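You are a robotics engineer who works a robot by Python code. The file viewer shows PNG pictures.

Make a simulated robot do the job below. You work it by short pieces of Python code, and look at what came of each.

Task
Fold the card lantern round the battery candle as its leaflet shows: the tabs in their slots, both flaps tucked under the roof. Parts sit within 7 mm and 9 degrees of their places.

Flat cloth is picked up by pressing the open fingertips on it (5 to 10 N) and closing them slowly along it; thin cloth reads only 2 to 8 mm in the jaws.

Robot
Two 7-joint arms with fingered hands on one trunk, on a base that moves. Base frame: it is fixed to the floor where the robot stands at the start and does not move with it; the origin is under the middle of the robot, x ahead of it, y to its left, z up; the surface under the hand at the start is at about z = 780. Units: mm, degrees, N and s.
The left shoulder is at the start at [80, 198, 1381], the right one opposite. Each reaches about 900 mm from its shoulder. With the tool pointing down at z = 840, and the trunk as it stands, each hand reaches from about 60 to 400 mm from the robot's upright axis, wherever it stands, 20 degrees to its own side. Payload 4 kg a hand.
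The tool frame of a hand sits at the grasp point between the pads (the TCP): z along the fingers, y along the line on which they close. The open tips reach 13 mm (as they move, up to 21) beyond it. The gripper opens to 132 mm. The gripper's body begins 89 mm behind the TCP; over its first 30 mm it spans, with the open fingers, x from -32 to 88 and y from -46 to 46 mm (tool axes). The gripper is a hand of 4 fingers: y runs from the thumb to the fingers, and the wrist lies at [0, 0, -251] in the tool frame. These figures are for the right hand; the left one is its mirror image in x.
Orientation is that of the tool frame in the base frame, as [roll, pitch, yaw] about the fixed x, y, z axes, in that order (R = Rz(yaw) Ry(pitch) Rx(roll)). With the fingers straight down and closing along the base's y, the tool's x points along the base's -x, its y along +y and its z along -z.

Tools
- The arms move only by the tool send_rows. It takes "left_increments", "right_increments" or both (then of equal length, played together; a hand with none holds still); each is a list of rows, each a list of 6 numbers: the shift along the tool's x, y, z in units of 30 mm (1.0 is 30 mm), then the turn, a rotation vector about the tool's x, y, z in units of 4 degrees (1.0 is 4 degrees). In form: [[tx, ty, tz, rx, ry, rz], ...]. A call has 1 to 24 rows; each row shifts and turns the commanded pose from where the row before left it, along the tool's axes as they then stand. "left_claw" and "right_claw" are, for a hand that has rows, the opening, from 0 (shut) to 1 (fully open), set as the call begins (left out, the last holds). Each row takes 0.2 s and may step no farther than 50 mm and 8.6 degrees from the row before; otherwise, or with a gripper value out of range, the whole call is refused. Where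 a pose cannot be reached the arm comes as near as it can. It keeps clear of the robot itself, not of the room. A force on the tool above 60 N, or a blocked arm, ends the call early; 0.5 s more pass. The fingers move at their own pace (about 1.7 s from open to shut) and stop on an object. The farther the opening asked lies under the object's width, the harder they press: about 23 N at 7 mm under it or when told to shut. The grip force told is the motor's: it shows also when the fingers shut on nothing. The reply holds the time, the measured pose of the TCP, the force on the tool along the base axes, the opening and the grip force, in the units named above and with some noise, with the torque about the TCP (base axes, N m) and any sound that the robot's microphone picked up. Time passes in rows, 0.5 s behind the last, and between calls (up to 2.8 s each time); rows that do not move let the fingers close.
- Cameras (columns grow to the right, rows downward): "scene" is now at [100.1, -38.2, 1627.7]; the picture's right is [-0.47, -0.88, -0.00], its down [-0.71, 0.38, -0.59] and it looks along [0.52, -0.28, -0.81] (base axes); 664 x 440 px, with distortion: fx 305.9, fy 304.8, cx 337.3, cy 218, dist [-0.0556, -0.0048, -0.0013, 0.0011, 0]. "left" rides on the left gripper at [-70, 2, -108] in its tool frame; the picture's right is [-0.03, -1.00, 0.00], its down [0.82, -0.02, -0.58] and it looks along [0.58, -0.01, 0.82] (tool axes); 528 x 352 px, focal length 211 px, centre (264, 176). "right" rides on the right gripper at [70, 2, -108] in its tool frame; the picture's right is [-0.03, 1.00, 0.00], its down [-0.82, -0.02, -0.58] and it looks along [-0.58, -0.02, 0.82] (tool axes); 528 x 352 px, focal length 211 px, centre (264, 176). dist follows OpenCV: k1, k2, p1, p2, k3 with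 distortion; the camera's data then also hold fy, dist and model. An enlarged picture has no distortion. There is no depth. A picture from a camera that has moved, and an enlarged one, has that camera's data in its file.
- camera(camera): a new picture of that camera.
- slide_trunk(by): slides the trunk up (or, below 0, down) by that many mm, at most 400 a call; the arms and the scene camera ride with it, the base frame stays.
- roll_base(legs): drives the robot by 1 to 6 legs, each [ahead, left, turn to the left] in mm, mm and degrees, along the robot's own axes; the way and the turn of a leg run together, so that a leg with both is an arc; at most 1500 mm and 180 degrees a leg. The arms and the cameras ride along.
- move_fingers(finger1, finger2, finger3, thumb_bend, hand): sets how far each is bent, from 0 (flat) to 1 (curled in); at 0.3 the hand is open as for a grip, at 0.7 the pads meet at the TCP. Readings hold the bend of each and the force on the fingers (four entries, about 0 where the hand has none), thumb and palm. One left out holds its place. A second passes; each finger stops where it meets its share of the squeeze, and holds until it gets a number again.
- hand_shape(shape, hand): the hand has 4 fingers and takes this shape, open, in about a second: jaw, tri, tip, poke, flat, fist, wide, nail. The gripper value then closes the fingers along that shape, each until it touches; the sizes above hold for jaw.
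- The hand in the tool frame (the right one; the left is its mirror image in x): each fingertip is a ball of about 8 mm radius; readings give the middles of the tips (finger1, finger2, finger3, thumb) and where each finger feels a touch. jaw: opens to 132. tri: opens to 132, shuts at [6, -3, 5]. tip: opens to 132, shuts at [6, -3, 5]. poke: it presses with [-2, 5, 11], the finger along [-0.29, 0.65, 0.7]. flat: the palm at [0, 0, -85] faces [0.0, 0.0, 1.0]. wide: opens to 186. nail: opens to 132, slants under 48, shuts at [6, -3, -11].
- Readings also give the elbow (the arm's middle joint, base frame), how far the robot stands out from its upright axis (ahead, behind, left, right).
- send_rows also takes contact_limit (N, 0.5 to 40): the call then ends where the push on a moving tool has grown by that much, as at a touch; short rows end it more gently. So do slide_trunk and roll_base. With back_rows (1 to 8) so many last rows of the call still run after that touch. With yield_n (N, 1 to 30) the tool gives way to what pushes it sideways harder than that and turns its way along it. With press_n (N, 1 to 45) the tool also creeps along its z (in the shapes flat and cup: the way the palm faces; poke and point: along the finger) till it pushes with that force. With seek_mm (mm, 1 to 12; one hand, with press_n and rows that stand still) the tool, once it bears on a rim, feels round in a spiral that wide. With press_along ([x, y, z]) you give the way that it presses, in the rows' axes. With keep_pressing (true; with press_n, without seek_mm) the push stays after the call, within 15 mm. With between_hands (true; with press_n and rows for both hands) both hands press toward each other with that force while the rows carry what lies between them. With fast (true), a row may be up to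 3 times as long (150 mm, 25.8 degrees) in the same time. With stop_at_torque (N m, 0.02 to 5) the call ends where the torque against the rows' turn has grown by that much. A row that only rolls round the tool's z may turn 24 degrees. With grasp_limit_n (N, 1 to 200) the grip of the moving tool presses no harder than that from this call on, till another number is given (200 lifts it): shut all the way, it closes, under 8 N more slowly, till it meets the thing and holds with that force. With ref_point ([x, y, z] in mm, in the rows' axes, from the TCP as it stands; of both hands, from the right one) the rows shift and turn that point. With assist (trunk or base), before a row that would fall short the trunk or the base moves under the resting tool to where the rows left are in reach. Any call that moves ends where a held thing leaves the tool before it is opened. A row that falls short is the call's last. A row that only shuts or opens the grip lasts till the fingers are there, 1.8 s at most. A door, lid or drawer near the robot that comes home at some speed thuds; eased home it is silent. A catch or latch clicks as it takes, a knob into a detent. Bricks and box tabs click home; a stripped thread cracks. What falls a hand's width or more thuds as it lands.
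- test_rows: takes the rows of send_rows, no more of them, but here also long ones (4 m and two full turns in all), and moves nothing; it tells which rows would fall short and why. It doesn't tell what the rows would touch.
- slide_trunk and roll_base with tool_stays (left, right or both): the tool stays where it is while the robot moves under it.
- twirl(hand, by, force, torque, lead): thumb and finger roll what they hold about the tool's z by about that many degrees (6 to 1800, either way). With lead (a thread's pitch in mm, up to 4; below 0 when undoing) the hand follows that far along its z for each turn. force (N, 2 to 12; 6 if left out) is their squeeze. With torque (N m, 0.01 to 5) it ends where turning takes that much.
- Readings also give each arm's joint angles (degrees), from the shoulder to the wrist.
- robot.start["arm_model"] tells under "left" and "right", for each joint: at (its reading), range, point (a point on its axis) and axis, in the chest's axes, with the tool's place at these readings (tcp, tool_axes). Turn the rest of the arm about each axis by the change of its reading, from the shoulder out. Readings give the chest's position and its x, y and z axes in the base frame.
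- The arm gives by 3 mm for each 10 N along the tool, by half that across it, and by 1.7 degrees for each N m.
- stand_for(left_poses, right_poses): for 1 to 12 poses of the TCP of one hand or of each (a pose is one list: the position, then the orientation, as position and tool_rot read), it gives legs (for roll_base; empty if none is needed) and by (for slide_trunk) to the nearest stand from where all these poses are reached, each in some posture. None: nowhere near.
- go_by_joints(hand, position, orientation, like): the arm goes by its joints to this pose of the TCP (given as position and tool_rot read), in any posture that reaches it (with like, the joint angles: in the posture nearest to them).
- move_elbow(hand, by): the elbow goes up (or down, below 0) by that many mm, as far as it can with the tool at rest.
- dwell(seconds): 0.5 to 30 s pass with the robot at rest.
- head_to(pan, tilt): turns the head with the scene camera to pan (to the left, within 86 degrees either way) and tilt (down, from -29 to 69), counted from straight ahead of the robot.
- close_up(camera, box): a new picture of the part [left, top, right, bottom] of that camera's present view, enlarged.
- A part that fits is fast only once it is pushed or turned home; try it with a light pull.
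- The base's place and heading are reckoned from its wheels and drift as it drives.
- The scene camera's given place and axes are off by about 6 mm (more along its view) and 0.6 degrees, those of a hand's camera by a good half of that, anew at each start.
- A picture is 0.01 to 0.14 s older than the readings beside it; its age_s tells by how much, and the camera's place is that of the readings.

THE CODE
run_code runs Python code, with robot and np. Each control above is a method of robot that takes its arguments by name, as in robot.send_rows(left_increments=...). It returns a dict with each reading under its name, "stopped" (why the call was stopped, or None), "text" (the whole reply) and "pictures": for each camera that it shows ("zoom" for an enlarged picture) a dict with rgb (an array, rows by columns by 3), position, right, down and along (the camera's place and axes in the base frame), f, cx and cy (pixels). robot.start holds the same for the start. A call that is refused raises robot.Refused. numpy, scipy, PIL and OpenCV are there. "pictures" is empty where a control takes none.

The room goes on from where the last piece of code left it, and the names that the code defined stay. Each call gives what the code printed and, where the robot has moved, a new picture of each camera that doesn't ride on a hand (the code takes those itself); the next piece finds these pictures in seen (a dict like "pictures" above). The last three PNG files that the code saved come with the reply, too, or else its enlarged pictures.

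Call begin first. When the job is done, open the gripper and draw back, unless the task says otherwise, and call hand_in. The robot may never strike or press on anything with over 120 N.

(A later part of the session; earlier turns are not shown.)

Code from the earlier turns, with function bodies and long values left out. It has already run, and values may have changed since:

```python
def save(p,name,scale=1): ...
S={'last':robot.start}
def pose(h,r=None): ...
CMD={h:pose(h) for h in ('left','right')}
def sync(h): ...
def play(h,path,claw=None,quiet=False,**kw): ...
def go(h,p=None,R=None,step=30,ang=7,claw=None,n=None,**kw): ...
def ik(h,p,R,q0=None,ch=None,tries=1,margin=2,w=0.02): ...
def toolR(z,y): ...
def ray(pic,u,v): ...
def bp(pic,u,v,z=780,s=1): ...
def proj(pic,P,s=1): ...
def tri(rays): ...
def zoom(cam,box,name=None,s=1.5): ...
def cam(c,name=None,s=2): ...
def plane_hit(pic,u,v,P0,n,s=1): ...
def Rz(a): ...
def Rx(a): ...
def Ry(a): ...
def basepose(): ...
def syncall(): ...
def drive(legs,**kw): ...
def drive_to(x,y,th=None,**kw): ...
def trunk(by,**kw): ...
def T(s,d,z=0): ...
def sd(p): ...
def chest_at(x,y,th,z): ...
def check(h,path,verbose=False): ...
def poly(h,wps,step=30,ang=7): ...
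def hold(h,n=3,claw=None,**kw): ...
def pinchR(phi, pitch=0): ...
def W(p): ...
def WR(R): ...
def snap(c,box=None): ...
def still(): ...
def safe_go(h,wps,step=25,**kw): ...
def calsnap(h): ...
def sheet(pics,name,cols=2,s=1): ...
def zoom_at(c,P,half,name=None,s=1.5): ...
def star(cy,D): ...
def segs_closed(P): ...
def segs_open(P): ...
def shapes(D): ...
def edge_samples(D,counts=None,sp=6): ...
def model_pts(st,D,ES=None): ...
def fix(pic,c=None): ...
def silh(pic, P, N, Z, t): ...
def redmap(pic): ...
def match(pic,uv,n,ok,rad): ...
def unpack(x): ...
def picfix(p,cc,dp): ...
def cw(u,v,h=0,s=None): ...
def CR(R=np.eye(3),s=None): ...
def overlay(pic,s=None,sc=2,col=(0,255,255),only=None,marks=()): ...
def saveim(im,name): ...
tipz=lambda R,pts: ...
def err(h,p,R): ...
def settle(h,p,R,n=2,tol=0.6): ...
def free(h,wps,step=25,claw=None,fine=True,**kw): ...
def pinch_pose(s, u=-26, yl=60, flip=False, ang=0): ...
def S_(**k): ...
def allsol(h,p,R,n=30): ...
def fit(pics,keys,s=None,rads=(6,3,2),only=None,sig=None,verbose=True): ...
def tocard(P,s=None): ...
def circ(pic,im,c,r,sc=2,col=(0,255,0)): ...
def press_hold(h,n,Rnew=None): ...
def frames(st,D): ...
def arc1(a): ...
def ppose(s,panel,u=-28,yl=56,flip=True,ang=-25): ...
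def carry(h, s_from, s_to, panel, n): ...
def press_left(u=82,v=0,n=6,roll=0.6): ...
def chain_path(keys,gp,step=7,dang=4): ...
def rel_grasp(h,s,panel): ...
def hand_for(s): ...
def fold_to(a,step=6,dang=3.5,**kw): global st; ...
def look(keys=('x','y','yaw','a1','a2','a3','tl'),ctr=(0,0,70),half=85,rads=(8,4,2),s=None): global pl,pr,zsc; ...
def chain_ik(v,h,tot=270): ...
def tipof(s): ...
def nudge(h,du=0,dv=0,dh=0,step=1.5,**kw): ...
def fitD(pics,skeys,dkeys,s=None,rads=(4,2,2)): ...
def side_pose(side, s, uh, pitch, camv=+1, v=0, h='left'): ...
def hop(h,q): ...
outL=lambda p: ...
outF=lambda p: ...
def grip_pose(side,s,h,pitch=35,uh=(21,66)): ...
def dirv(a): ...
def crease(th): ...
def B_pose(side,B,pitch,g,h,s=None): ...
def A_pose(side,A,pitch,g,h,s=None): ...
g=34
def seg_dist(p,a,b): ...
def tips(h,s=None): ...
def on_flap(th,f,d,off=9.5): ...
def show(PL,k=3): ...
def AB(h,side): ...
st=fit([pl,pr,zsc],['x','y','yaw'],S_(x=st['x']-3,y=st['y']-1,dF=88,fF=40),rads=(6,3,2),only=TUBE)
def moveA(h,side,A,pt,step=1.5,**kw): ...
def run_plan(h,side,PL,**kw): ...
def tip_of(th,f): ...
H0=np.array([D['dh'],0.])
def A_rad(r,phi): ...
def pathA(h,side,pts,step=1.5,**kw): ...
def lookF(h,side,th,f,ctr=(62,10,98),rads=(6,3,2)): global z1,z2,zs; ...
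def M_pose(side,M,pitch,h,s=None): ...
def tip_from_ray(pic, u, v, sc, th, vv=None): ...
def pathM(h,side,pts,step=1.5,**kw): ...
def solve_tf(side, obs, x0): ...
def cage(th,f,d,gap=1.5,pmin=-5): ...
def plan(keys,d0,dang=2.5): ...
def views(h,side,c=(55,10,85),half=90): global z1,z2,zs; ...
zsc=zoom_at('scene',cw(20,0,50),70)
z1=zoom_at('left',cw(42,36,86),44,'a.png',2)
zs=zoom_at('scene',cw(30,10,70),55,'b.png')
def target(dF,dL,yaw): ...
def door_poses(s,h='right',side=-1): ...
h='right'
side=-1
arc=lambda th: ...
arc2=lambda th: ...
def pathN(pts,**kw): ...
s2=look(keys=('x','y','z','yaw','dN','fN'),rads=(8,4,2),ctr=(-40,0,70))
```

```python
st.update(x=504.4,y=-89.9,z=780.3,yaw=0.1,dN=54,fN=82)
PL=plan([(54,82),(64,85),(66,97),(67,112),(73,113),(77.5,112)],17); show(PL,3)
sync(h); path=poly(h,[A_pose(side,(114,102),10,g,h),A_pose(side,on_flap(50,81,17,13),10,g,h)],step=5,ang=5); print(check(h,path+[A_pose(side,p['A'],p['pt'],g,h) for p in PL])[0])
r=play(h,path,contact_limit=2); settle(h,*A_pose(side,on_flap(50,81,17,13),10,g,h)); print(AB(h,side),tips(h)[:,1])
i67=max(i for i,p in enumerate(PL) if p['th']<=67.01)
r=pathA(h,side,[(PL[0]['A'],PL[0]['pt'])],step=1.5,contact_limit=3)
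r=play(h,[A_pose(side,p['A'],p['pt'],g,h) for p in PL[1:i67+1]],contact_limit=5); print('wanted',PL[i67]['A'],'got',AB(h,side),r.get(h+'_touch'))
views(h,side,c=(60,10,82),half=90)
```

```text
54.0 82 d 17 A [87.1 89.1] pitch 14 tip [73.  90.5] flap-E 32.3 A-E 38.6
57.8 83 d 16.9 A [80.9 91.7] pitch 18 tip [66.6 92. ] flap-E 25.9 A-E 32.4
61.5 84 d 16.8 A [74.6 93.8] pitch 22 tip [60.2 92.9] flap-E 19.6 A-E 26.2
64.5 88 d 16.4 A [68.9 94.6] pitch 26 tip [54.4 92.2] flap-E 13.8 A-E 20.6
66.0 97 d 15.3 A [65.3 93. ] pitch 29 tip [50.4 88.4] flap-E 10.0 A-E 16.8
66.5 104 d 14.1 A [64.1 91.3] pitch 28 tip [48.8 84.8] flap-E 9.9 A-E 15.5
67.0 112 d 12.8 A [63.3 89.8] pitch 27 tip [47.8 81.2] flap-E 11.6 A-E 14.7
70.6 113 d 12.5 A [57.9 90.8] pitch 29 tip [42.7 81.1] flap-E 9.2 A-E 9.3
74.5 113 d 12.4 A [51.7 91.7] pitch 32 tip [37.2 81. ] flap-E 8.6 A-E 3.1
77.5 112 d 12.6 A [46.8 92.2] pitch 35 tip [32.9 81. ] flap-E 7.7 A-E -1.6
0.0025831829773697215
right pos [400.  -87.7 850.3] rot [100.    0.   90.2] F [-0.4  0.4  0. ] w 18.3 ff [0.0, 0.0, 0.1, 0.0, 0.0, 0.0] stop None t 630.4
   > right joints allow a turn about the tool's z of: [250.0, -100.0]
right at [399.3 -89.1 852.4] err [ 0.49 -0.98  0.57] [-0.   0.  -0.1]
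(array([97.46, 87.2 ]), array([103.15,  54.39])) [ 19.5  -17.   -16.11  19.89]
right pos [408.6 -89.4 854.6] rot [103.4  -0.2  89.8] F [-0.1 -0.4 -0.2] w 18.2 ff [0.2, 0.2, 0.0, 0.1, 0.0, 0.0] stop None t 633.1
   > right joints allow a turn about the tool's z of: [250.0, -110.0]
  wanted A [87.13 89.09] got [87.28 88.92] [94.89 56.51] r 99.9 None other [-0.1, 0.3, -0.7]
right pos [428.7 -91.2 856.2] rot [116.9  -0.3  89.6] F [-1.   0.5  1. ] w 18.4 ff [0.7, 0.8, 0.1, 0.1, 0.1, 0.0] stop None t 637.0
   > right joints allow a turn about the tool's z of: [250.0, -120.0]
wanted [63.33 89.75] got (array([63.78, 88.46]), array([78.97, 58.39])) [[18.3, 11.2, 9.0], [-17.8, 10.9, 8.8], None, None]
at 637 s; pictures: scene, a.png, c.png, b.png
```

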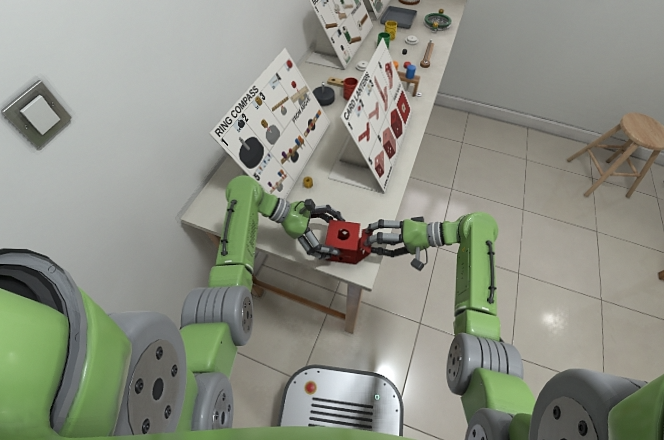

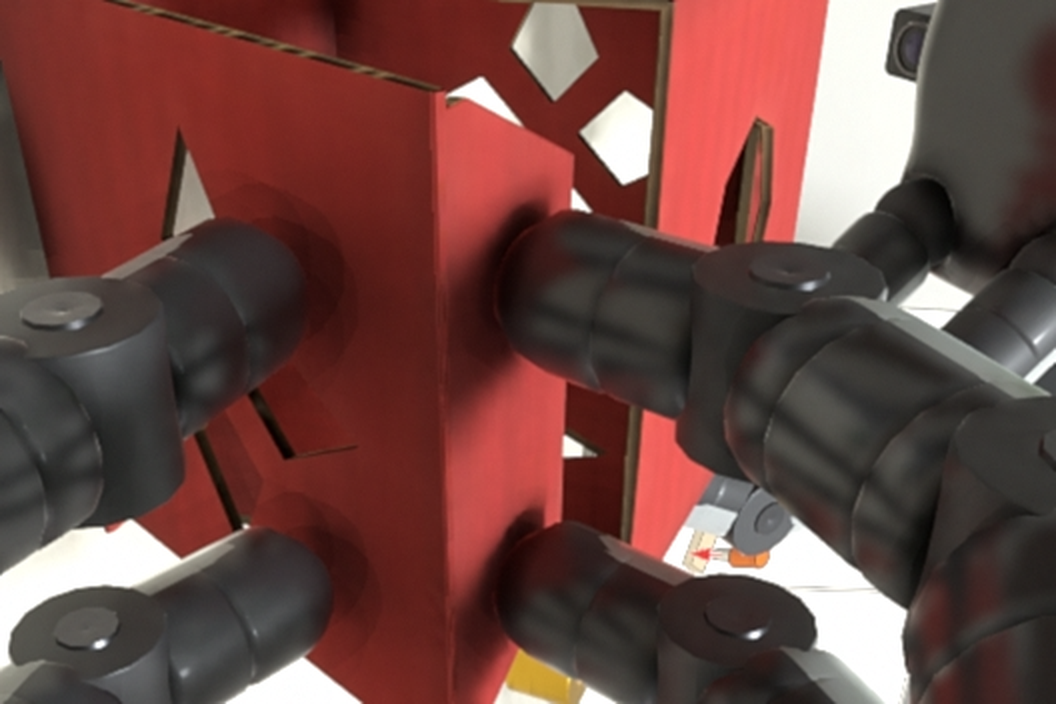

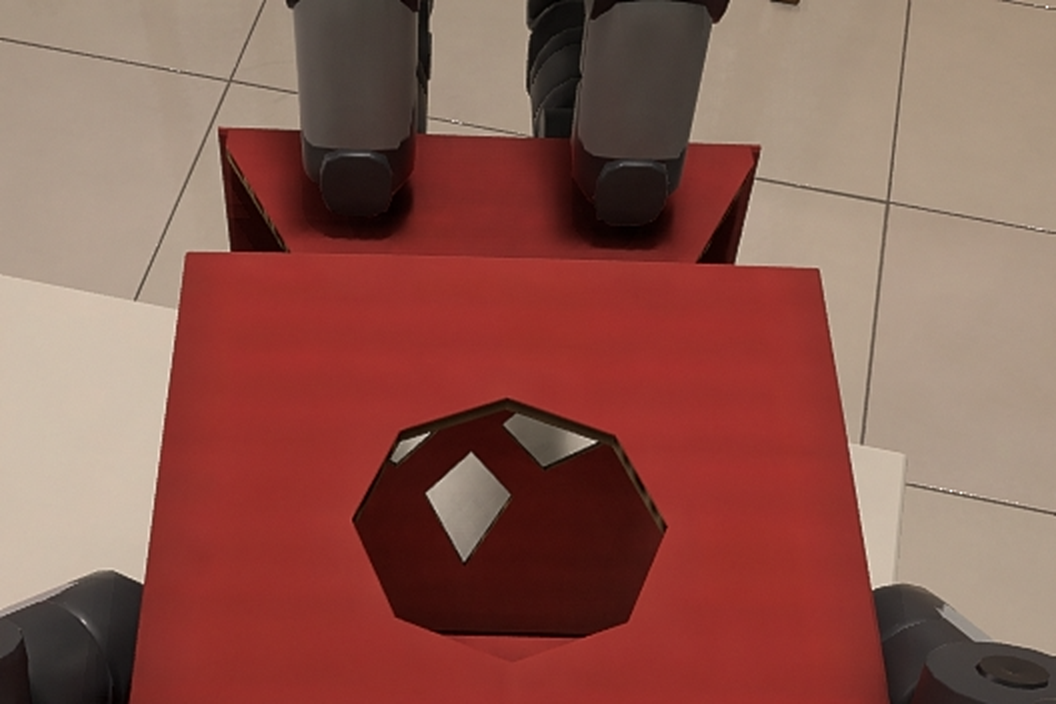

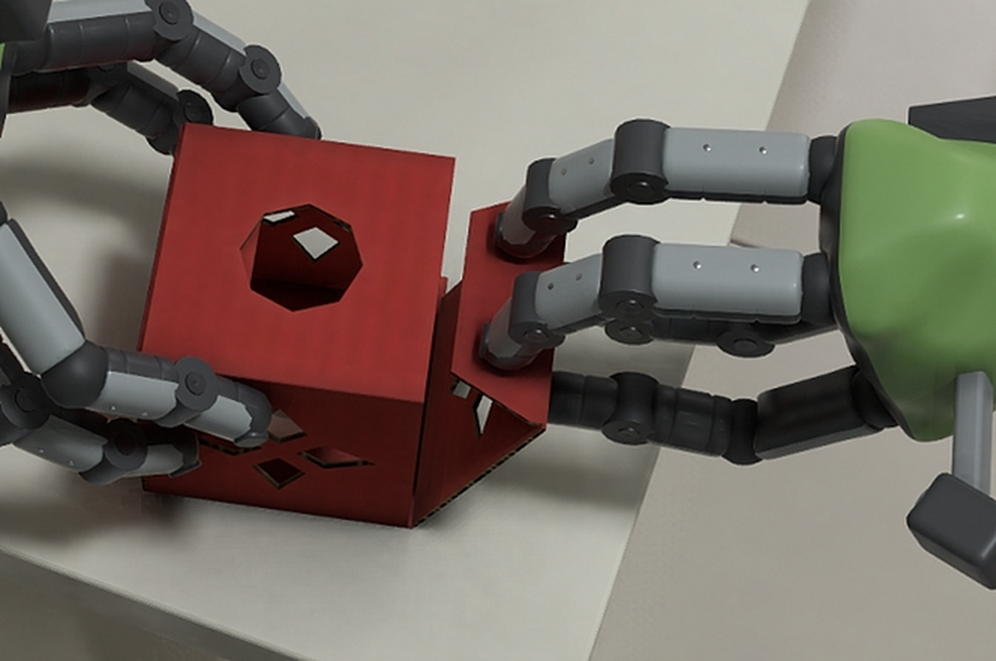

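```python
x=solve_tf(side,[(z1,2,'tip',26.2,(572,158)),(z1,2,'crease',39.8,(438,92)),(zs,1.5,'tip',26.2,(453,373)),(zs,1.5,'crease',39.8,(545,426))],[67,112])
rt=np.linalg.norm(tip_of(*x)-H0); print('tip radius',rt)
if rt<86.5:
    i76=max(i for i,p in enumerate(PL) if p['th']<=75.7)
    r=play(h,[A_pose(side,p['A'],p['pt'],g,h) for p in PL[i67+1:i76+1]],contact_limit=4); print('wanted',PL[i76]['A'],'got',AB(h,side),r.get(h+'_touch'))
views(h,side,c=(50,10,85),half=90)
```

```text
door,flap [ 67.11 108.47] tip [47.7  82.97] resid mm [-0.09 -0.73 -0.77 -0.65 -0.48 -0.58 -0.18  1.37]
tip radius 83.18248862323614
right pos [438.8 -88.8 860.3] rot [122.2   0.1  89.6] F [-0.1 -0.1  2. ] w 18.4 ff [0.7, 0.7, 0.1, 0.0, 0.1, 0.0] stop None t 638.7
   > right joints allow a turn about the tool's z of: [250.0, -120.0]
wanted [51.69 91.69] got (array([52.56, 91.41]), array([70.47, 62.86])) [[18.0, 10.6, 7.5], [-17.7, 11.5, 9.1], None, None]
at 639 s; pictures: scene, a.png, c.png, b.png
```

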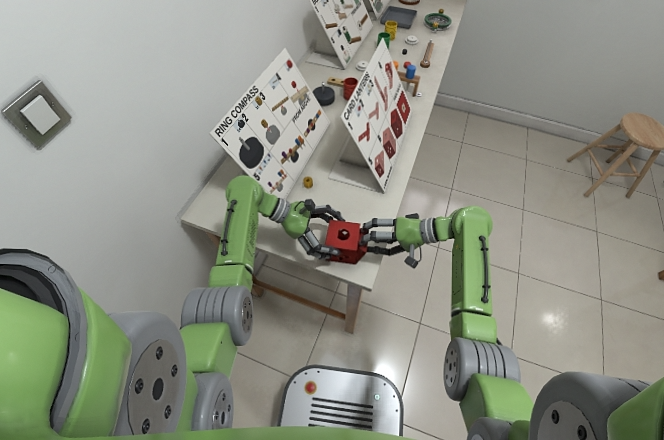

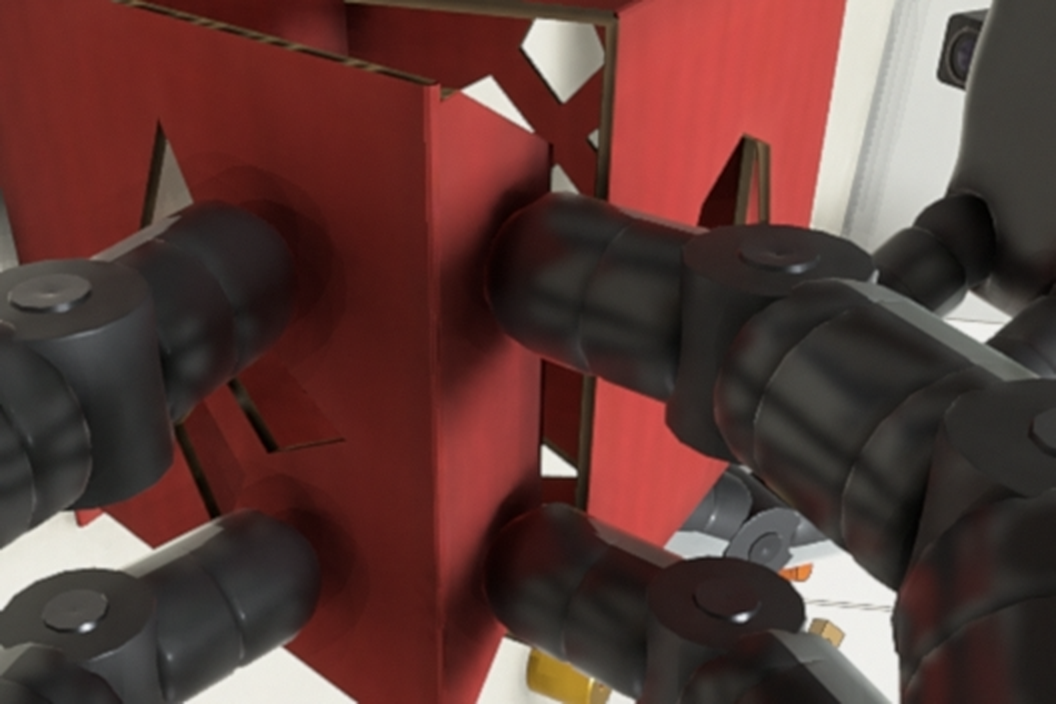

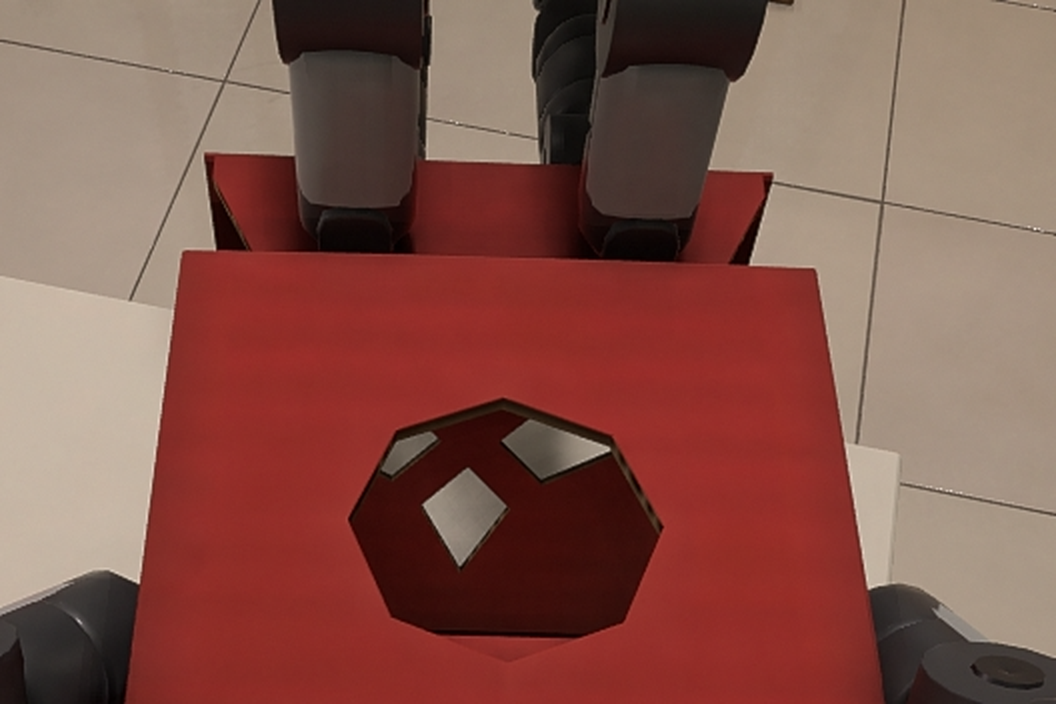

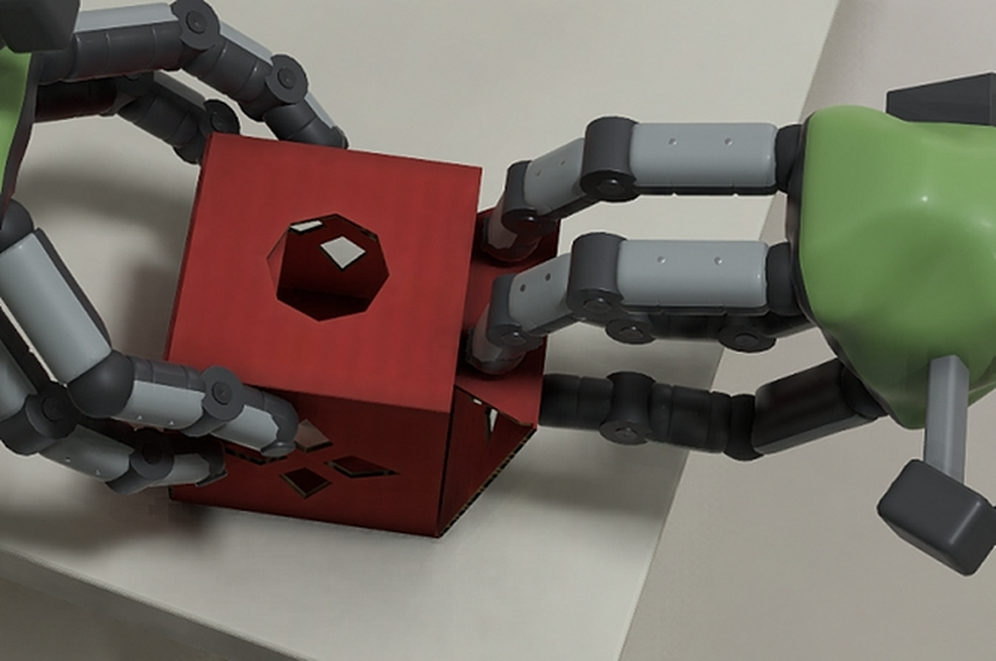

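```python
r=pathA(h,side,[((50.9,92.4),30.5),((50.9,92.8),25)],step=1.0,contact_limit=4)
r=pathA(h,side,[((51.2,96),20),((52,100),14),((53,103),8)],step=1.2,contact_limit=4)
views(h,side,c=(45,15,85),half=80)
```

```text
right pos [442.3 -91.  861.7] rot [115.2  -0.2  89.8] F [-0.4  0.   1.6] w 18.6 ff [0.3, 0.6, 0.8, 0.0, 0.2, 0.1] stop None t 640.0
   > right joints allow a turn about the tool's z of: [250.0, -120.0]
  wanted A [50.9 92.8] got [50.56 94.31] [64.85 63.8 ] r 94.7 [[18.7, 10.2, 8.3], [-17.7, 10.9, 7.6], [-14.8, -16.2, 14.0], None] other [0.4, -0.4, -0.4]
right pos [443.6 -90.8 868.1] rot [98.  -0.1 89.8] F [ 0.5  0.5 -0.1] w 18.8 ff [0.0, 0.0, 0.1, 0.0, 0.0, 0.0] stop None t 642.3
   > right joints allow a turn about the tool's z of: [250.0, -100.0]
  wanted A [ 53 103] got [ 53.59 103.55] [57.65 70.7 ] r 104.2 None other [-0.6, 0.4, -0.6]
at 642 s; pictures: scene, a.png, c.png, b.png
```

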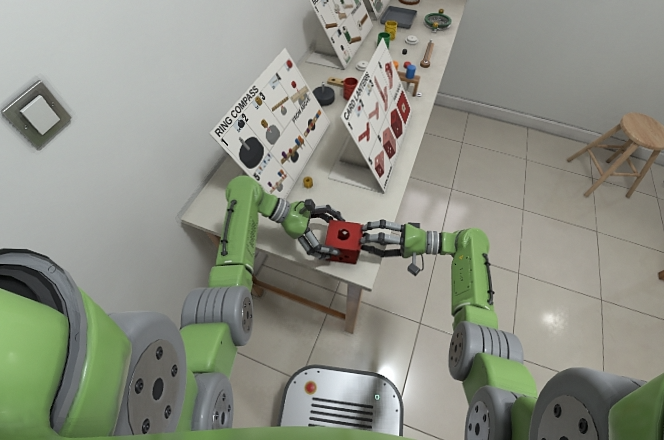

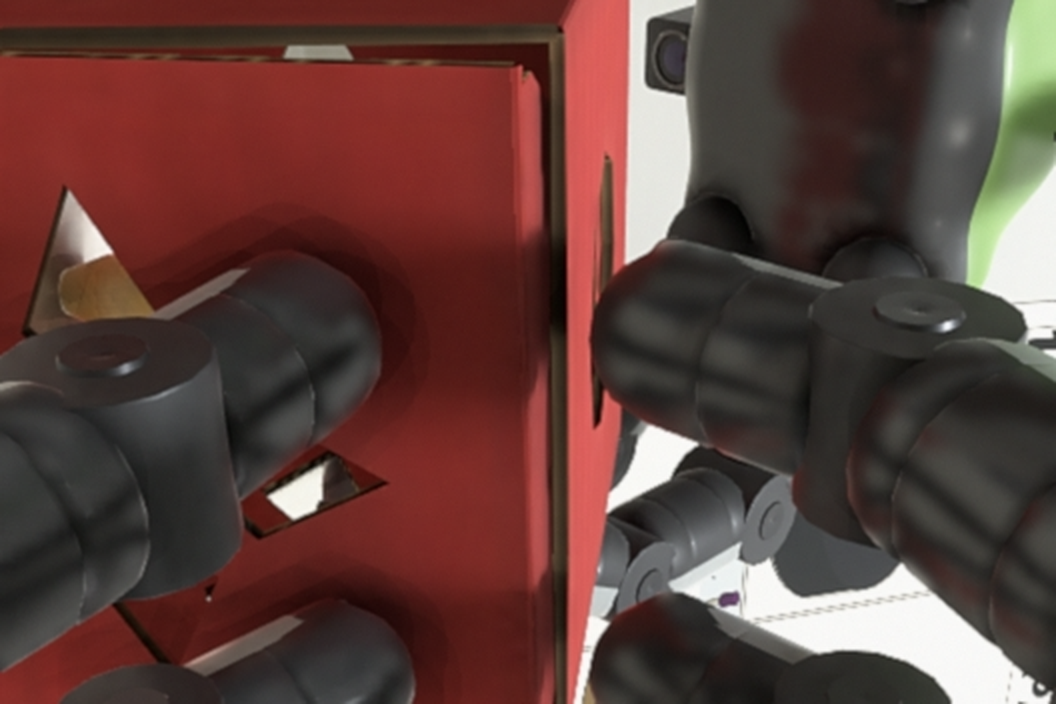

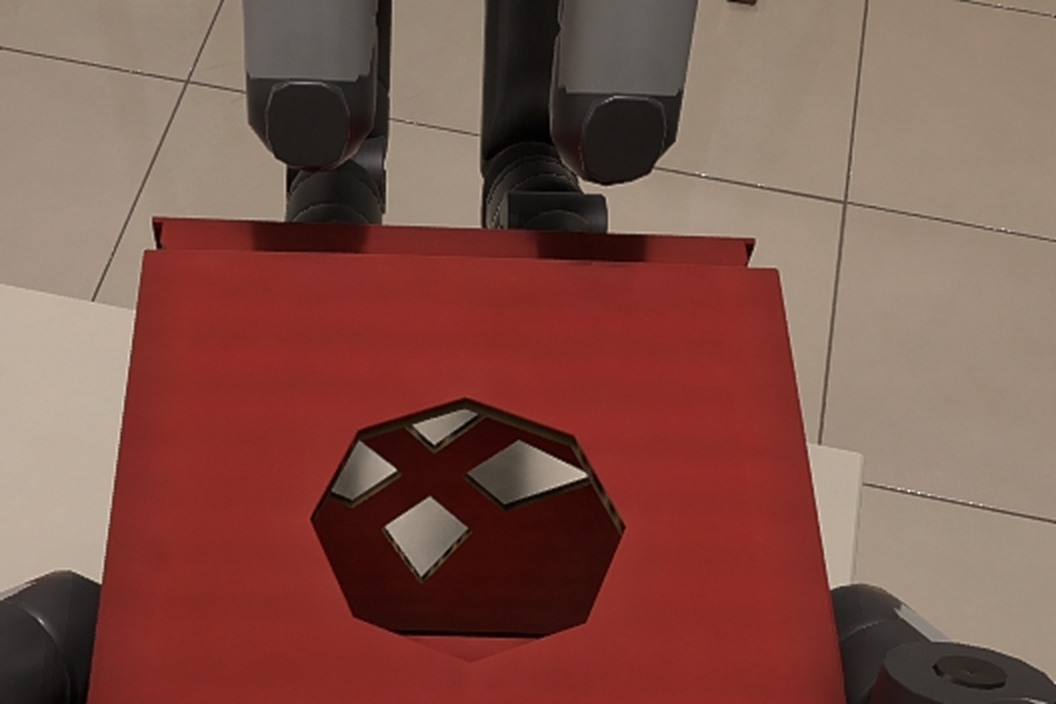

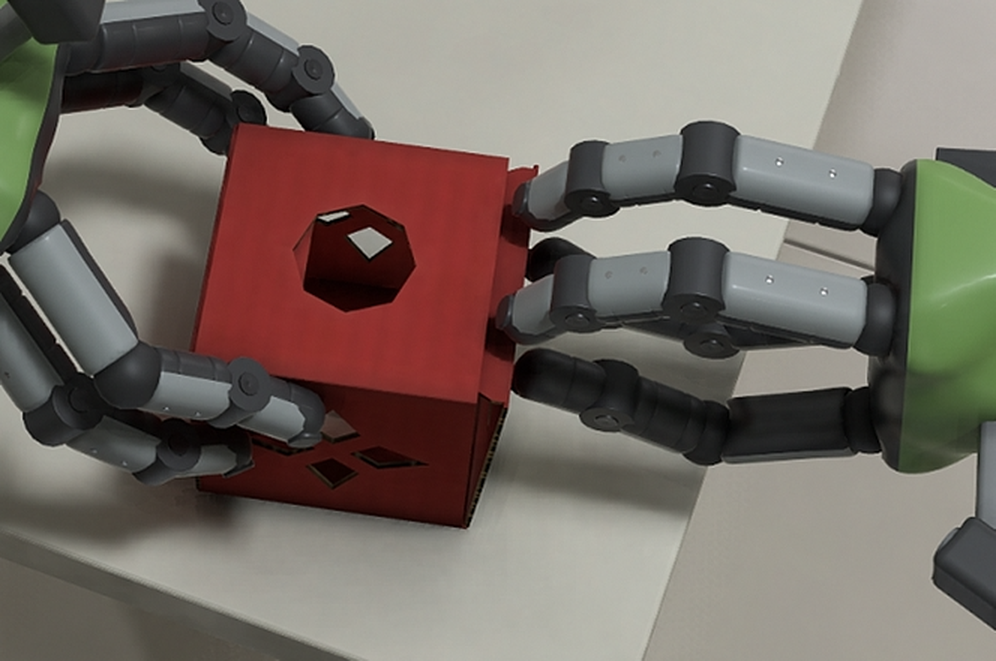

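```python
r=play(h,poly(h,[B_pose(side,(54,70),8,g,h)],step=1.2),contact_limit=3); print(AB(h,side))
for i in range(18):
    p,R=CMD[h]
    r=play(h,[(p+CR()@np.array([0.8,0,0]),R)]*3,quiet=True)
    F=CR().T@np.array(r.get(h+'_mean force',r[h+'_force']))
    snd=[l for l in r['text'].split('\n') if any(w in l.lower() for w in ('sound','click','heard','thud'))]
    print(i,AB(h,side)[1].round(1),'F',F.round(1),'leftTCP',tocard(pose('left')[0]).round(1),r[h+'_finger forces'][:5],snd)
    if -F[0]>6.5 or r['stopped']: break
views(h,side,c=(42,20,85),half=70)
```

```text
right pos [446.  -90.7 867.9] rot [98.1 -0.1 89.7] F [-3.2 -0.5  0.3] w 18.6 ff [0.0, 0.0, 2.8, 0.0, 0.0, 0.1] stop None t 643.4
   > right joints allow a turn about the tool's z of: [250.0, -100.0]
(array([ 51.16, 103.34]), array([55.95, 70.34]))
0 [53.6 69.7] F [-2.8 -0.3  0.3] leftTCP [25.3 -2.7 69.4] [0.0, 0.1, 2.8, 0.1, 0.0] []
1 [53.7 69.7] F [-2.5 -0.7  0.1] leftTCP [25.3 -2.7 69.3] [0.0, 0.0, 2.9, 0.0, 0.0] []
2 [52.8 70.9] F [-2.7  0.3  0.3] leftTCP [25.3 -3.  69.4] [0.1, 0.0, 2.4, 0.1, 0.0] []
3 [50.7 69.4] F [-3.   0.2  0.2] leftTCP [25.2 -2.8 69.3] [0.1, 0.1, 2.9, 0.1, 0.0] []
4 [49.8 69.2] F [-3.1  0.6  0.5] leftTCP [25.2 -2.8 69.3] [0.0, 0.0, 3.2, 0.0, 0.0] []
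5 [49.7 69.9] F [-4.2 -0.2  0.8] leftTCP [25.3 -2.8 69.3] [0.0, 0.0, 2.9, 0.1, 0.7] []
6 [50.1 69.1] F [-4.9 -0.   0.8] leftTCP [25.3 -2.5 69.4] [0.0, 0.1, 3.4, 0.1, 1.4] []
7 [48.9 69.7] F [-4.6  0.   0.4] leftTCP [25.1 -2.5 69.4] [0.0, 0.0, 0.8, 0.1, 3.9] []
8 [48.7 69.1] F [-5.1  0.   0.9] leftTCP [25.3 -2.7 69.5] [0.1, 0.1, 0.9, 0.0, 4.1] []
9 [49.3 76.3] F [-5.4 -0.1  0.1] leftTCP [25.1 -2.6 69.7] [0.1, 1.5, 0.0, 0.0, 4.2] []
10 [48.1 74. ] F [-6.5 -0.3  1.4] leftTCP [25.8 -2.5 69.2] [0.0, 0.0, 3.1, 0.0, 3.4] []
11 [47.3 73.9] F [-7.4 -0.2  1. ] leftTCP [27.3 -2.5 68. ] [0.0, 0.1, 5.6, 0.1, 2.5] []
at 654 s; pictures: scene, a.png, c.png, b.png
```

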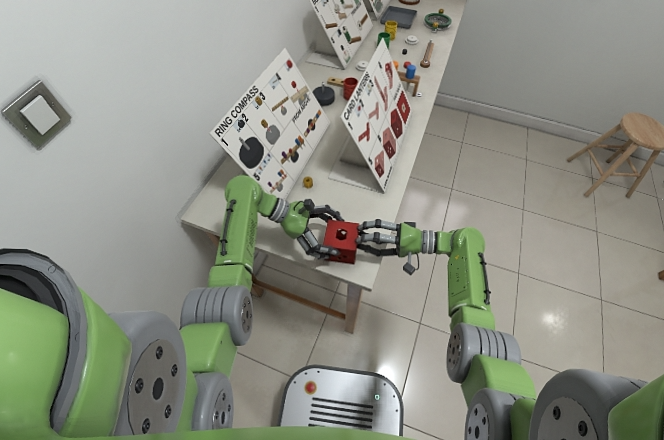

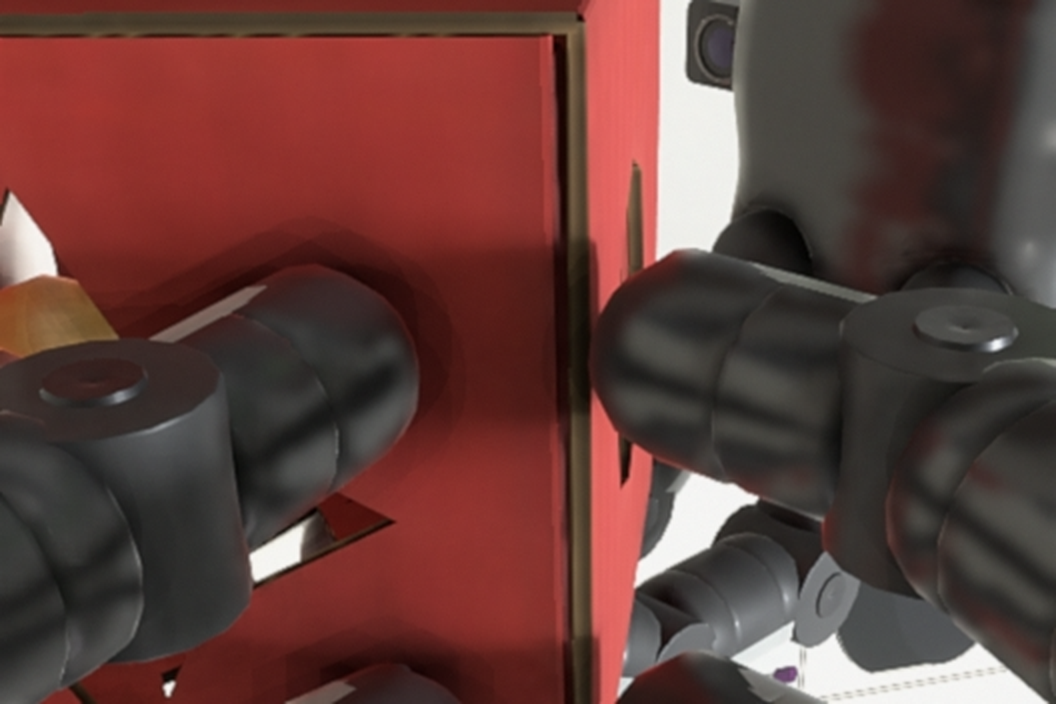

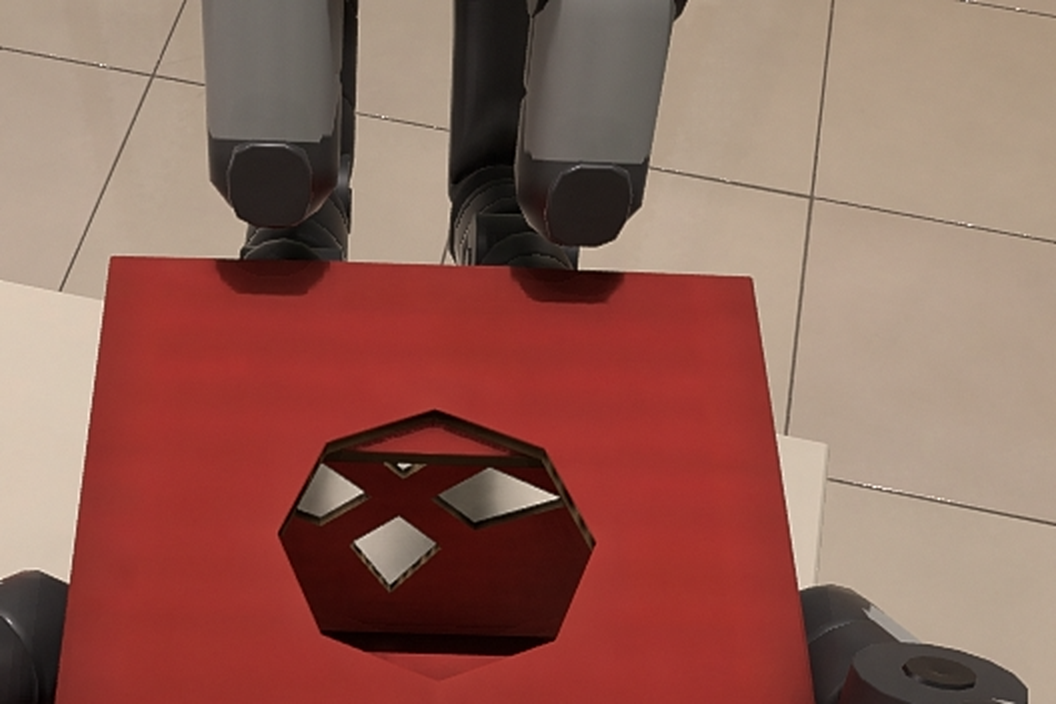

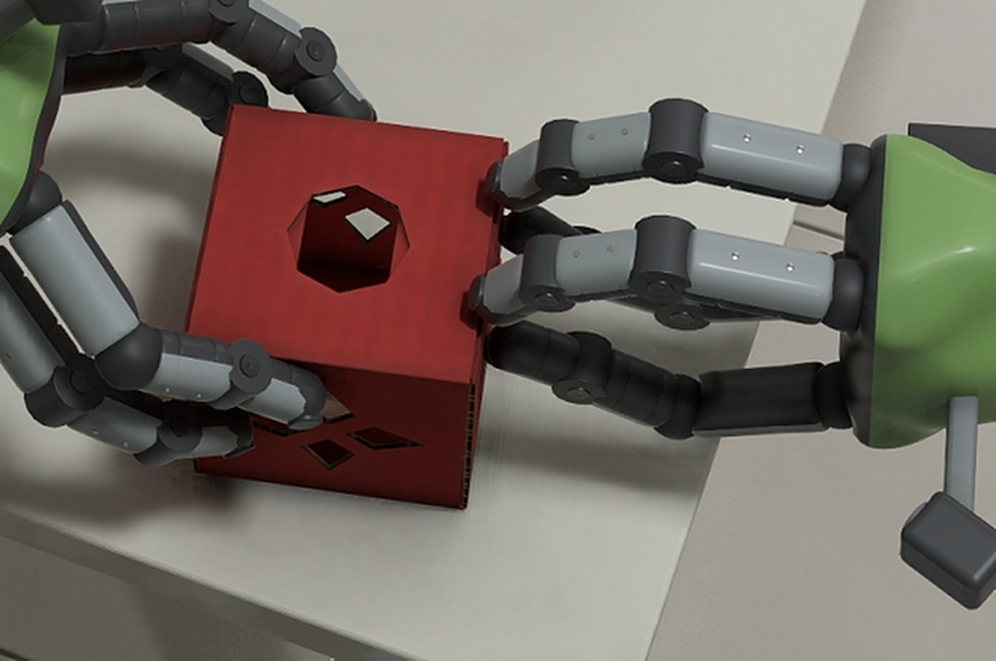

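```python
print(tips(h),S['last'][h+'_gripper_width'])
r=nudge(h,du=-14,step=1.2)
r=nudge(h,du=-25,dh=10,step=5)
r=hold(h,4)
st['dN']=90; st['fN']=90
s2=look(keys=('x','y','z','yaw','ry','rx','dN','dF'),rads=(6,3,2),ctr=(0,0,60),half=70,s=S_(rx=0.,ry=0.))
print(S['last']['left_mean force'],S['last']['left_finger forces'])
```

```text
[[-42.3   16.12 100.81]
 [-42.63 -19.58 101.42]
 [-47.42 -19.43  75.54]
 [-47.16  16.67  72.31]] 15.7
right pos [450.4 -90.9 868.6] rot [98.1 -0.1 89.8] F [-0.5 -0.3  0.4] w 18.7 ff [0.1, 0.0, 0.3, 0.1, 0.0, 0.0] stop stopped in row 7 (right hand): the held thing left the tool; the commanded pose is now the measured one t 655.4
   > right joints allow a turn about the tool's z of: [250.0, -100.0]
   > stopped in row 7 (right hand): the held thing left the tool; the commanded pose is now the measured one
right pos [426.6 -91.3 877.3] rot [98.1 -0.1 89.8] F [ 0.5  0.2 -0.9] w 19.3 ff [0.0, 0.1, 0.0, 0.0, 0.0, 0.0] stop None t 657.0
   > right joints allow a turn about the tool's z of: [250.0, -110.0]
right pos [426.4 -91.4 877.7] rot [98.1 -0.1 89.9] F [0.  0.2 0.3] w 19.3 ff [0.0, 0.0, 0.0, 0.0, 0.0, 0.1] stop None t 657.9
   > right joints allow a turn about the tool's z of: [250.0, -110.0]
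fit {'x': 504.8, 'y': -90.0, 'z': 779.5, 'yaw': -0.1, 'ry': -0.5, 'rx': -0.5, 'dN': 90.5, 'dF': 88.5} n [{'floor': 2, 'roof': 16, 'front': 4, 'doorF': 15, 'doorN': 14, 'flapN': 2}, {'wall': 8, 'roof': 10, 'front': 5, 'doorF': 8, 'doorN': 13}, {'floor': 4, 'wall': 5, 'roof': 27, 'front': 24, 'doorF': 4, 'flapF': 3, 'doorN': 25, 'flapN': 2}] rms 0.93
[-0.15, 0.18, 0.08] [4.8, 5.3, 7.0, 0.0, 3.1, 0.0]
at 658 s; pictures: scene, a.png, b.png, c.png
```

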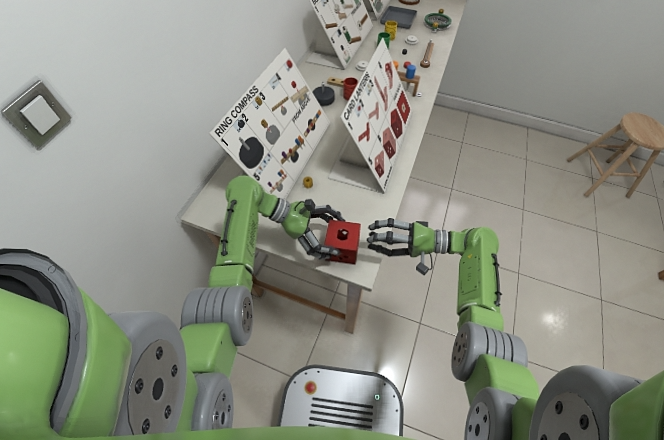

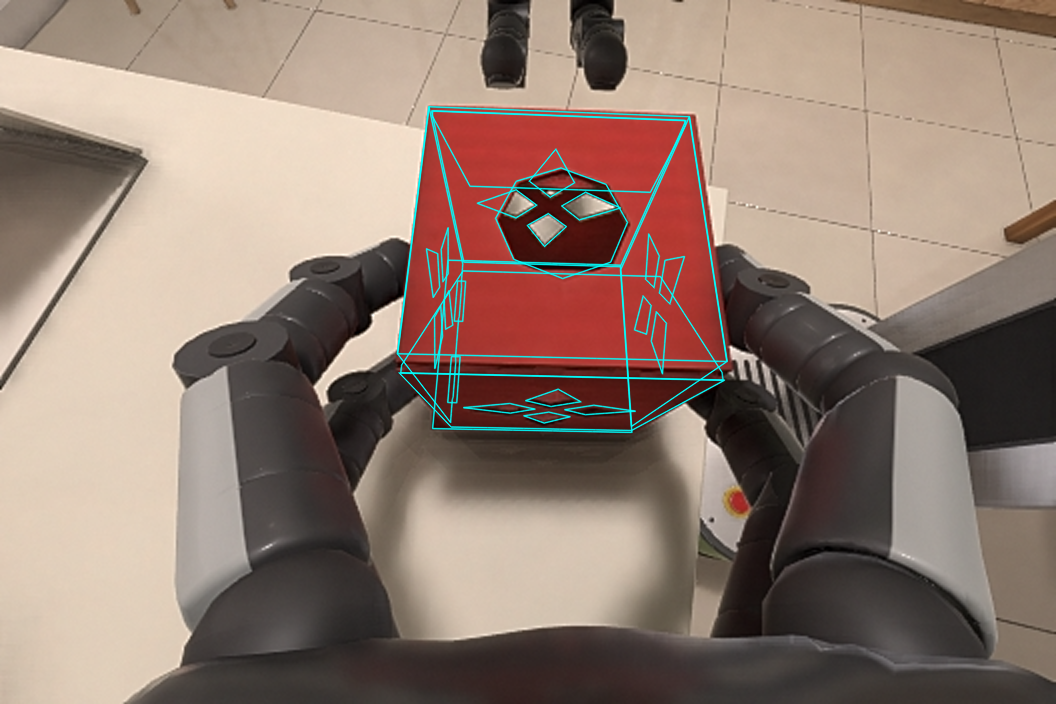

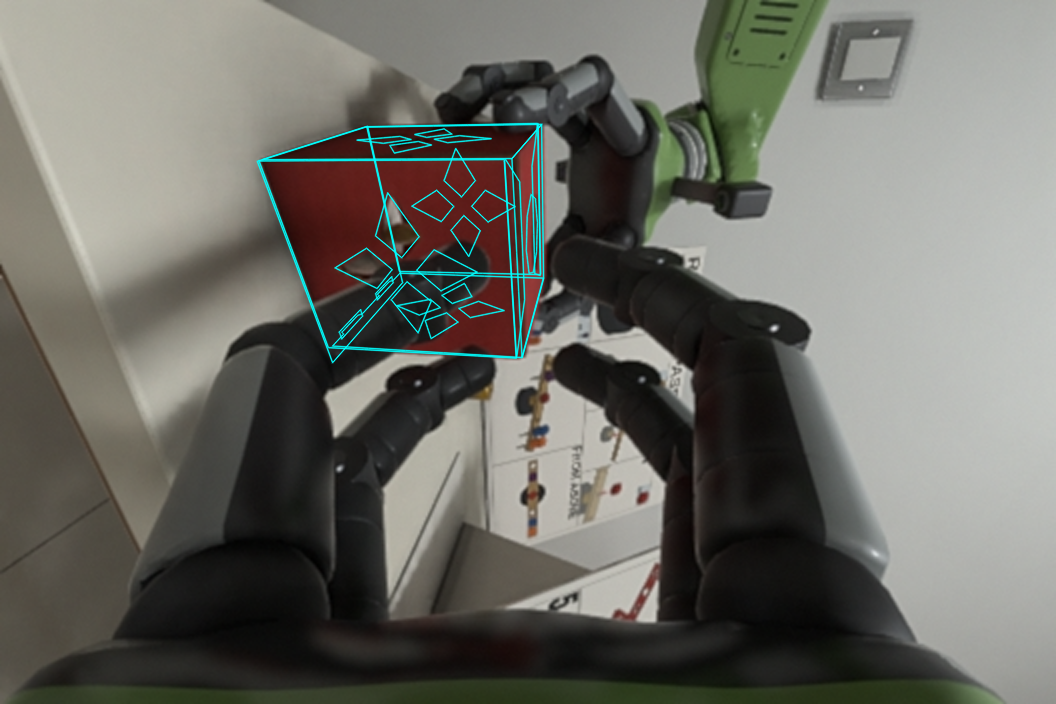

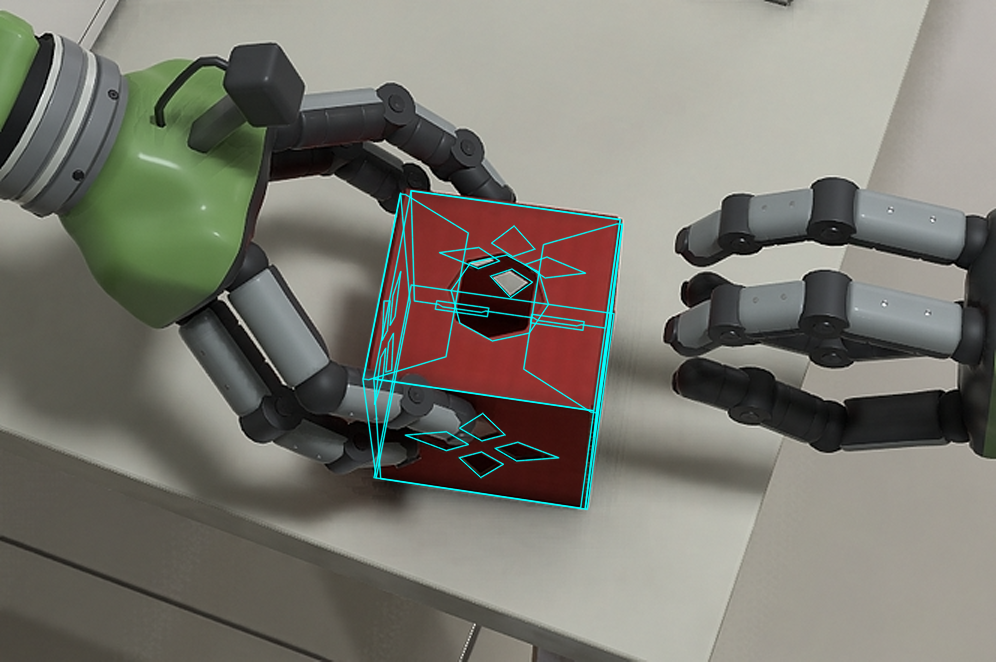

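```python
r=hold('left',6,claw=0.85)
p,R=CMD['left']; r=go('left',p-R[:,2]*85,step=8,contact_limit=4)
sync(h); r=play(h,poly(h,[side_pose(side,st,(135,125),25,1,h=h)],step=8,ang=5),claw=0.9)
robot.dwell(seconds=3); still()
s2=look(keys=('x','y','z','yaw','dN','dF','a1','a2','a3'),rads=(6,3,2),ctr=(0,0,60),half=55)
zl=zoom_at('left',cw(20,0,60,s2),75,'a.png',2); zr=zoom_at('right',cw(-20,0,55,s2),85,'b.png',2); save(zsc,'c.png',1.5)
```

```text
left pos [530.  -93.4 849.3] rot [-179.8   54.9    0.1] F [ 0.2 -0.4 -0.3] w 111.8 ff [0.1, 0.0, 0.0, 0.0, 0.1, 0.0] stop None t 660.5
   > left joints allow a turn about the tool's z of: [210.0, -160.0]
left pos [597.7 -91.2 896. ] rot [-179.9   54.9    0.1] F [ 1.5 -0.1 -0.5] w 111.8 ff [0.1, 0.0, 0.0, 0.0, 0.0, 0.1] stop None t 664.3
   > left joints allow a turn about the tool's z of: [230.0, -150.0]
right pos [365.2 -88.2 907.4] rot [114.9   0.3  89.8] F [-0.3 -0.4  0. ] w 117.9 ff [0.0, 0.0, 0.0, 0.0, 0.0, 0.1] stop None t 666.6
   > right joints allow a turn about the tool's z of: [240.0, -130.0]
fit {'x': 504.3, 'y': -89.4, 'z': 780.7, 'yaw': -1.4, 'dN': 91.1, 'dF': 90.1, 'a1': 89.6, 'a2': 91.3, 'a3': 88.7} n [{'floor': 6, 'wall': 14, 'roof': 19, 'front': 10, 'doorF': 28, 'flapF': 1, 'doorN': 17, 'flapN': 2}, {'floor': 5, 'wall': 17, 'roof': 13, 'front': 14, 'doorF': 14, 'doorN': 17, 'flapN': 1}, {'floor': 4, 'wall': 3, 'roof': 29, 'front': 25, 'doorF': 2, 'flapF': 3, 'doorN': 25, 'flapN': 3}] rms 0.97
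at 670 s; pictures: scene, a.png, b.png, c.png
```

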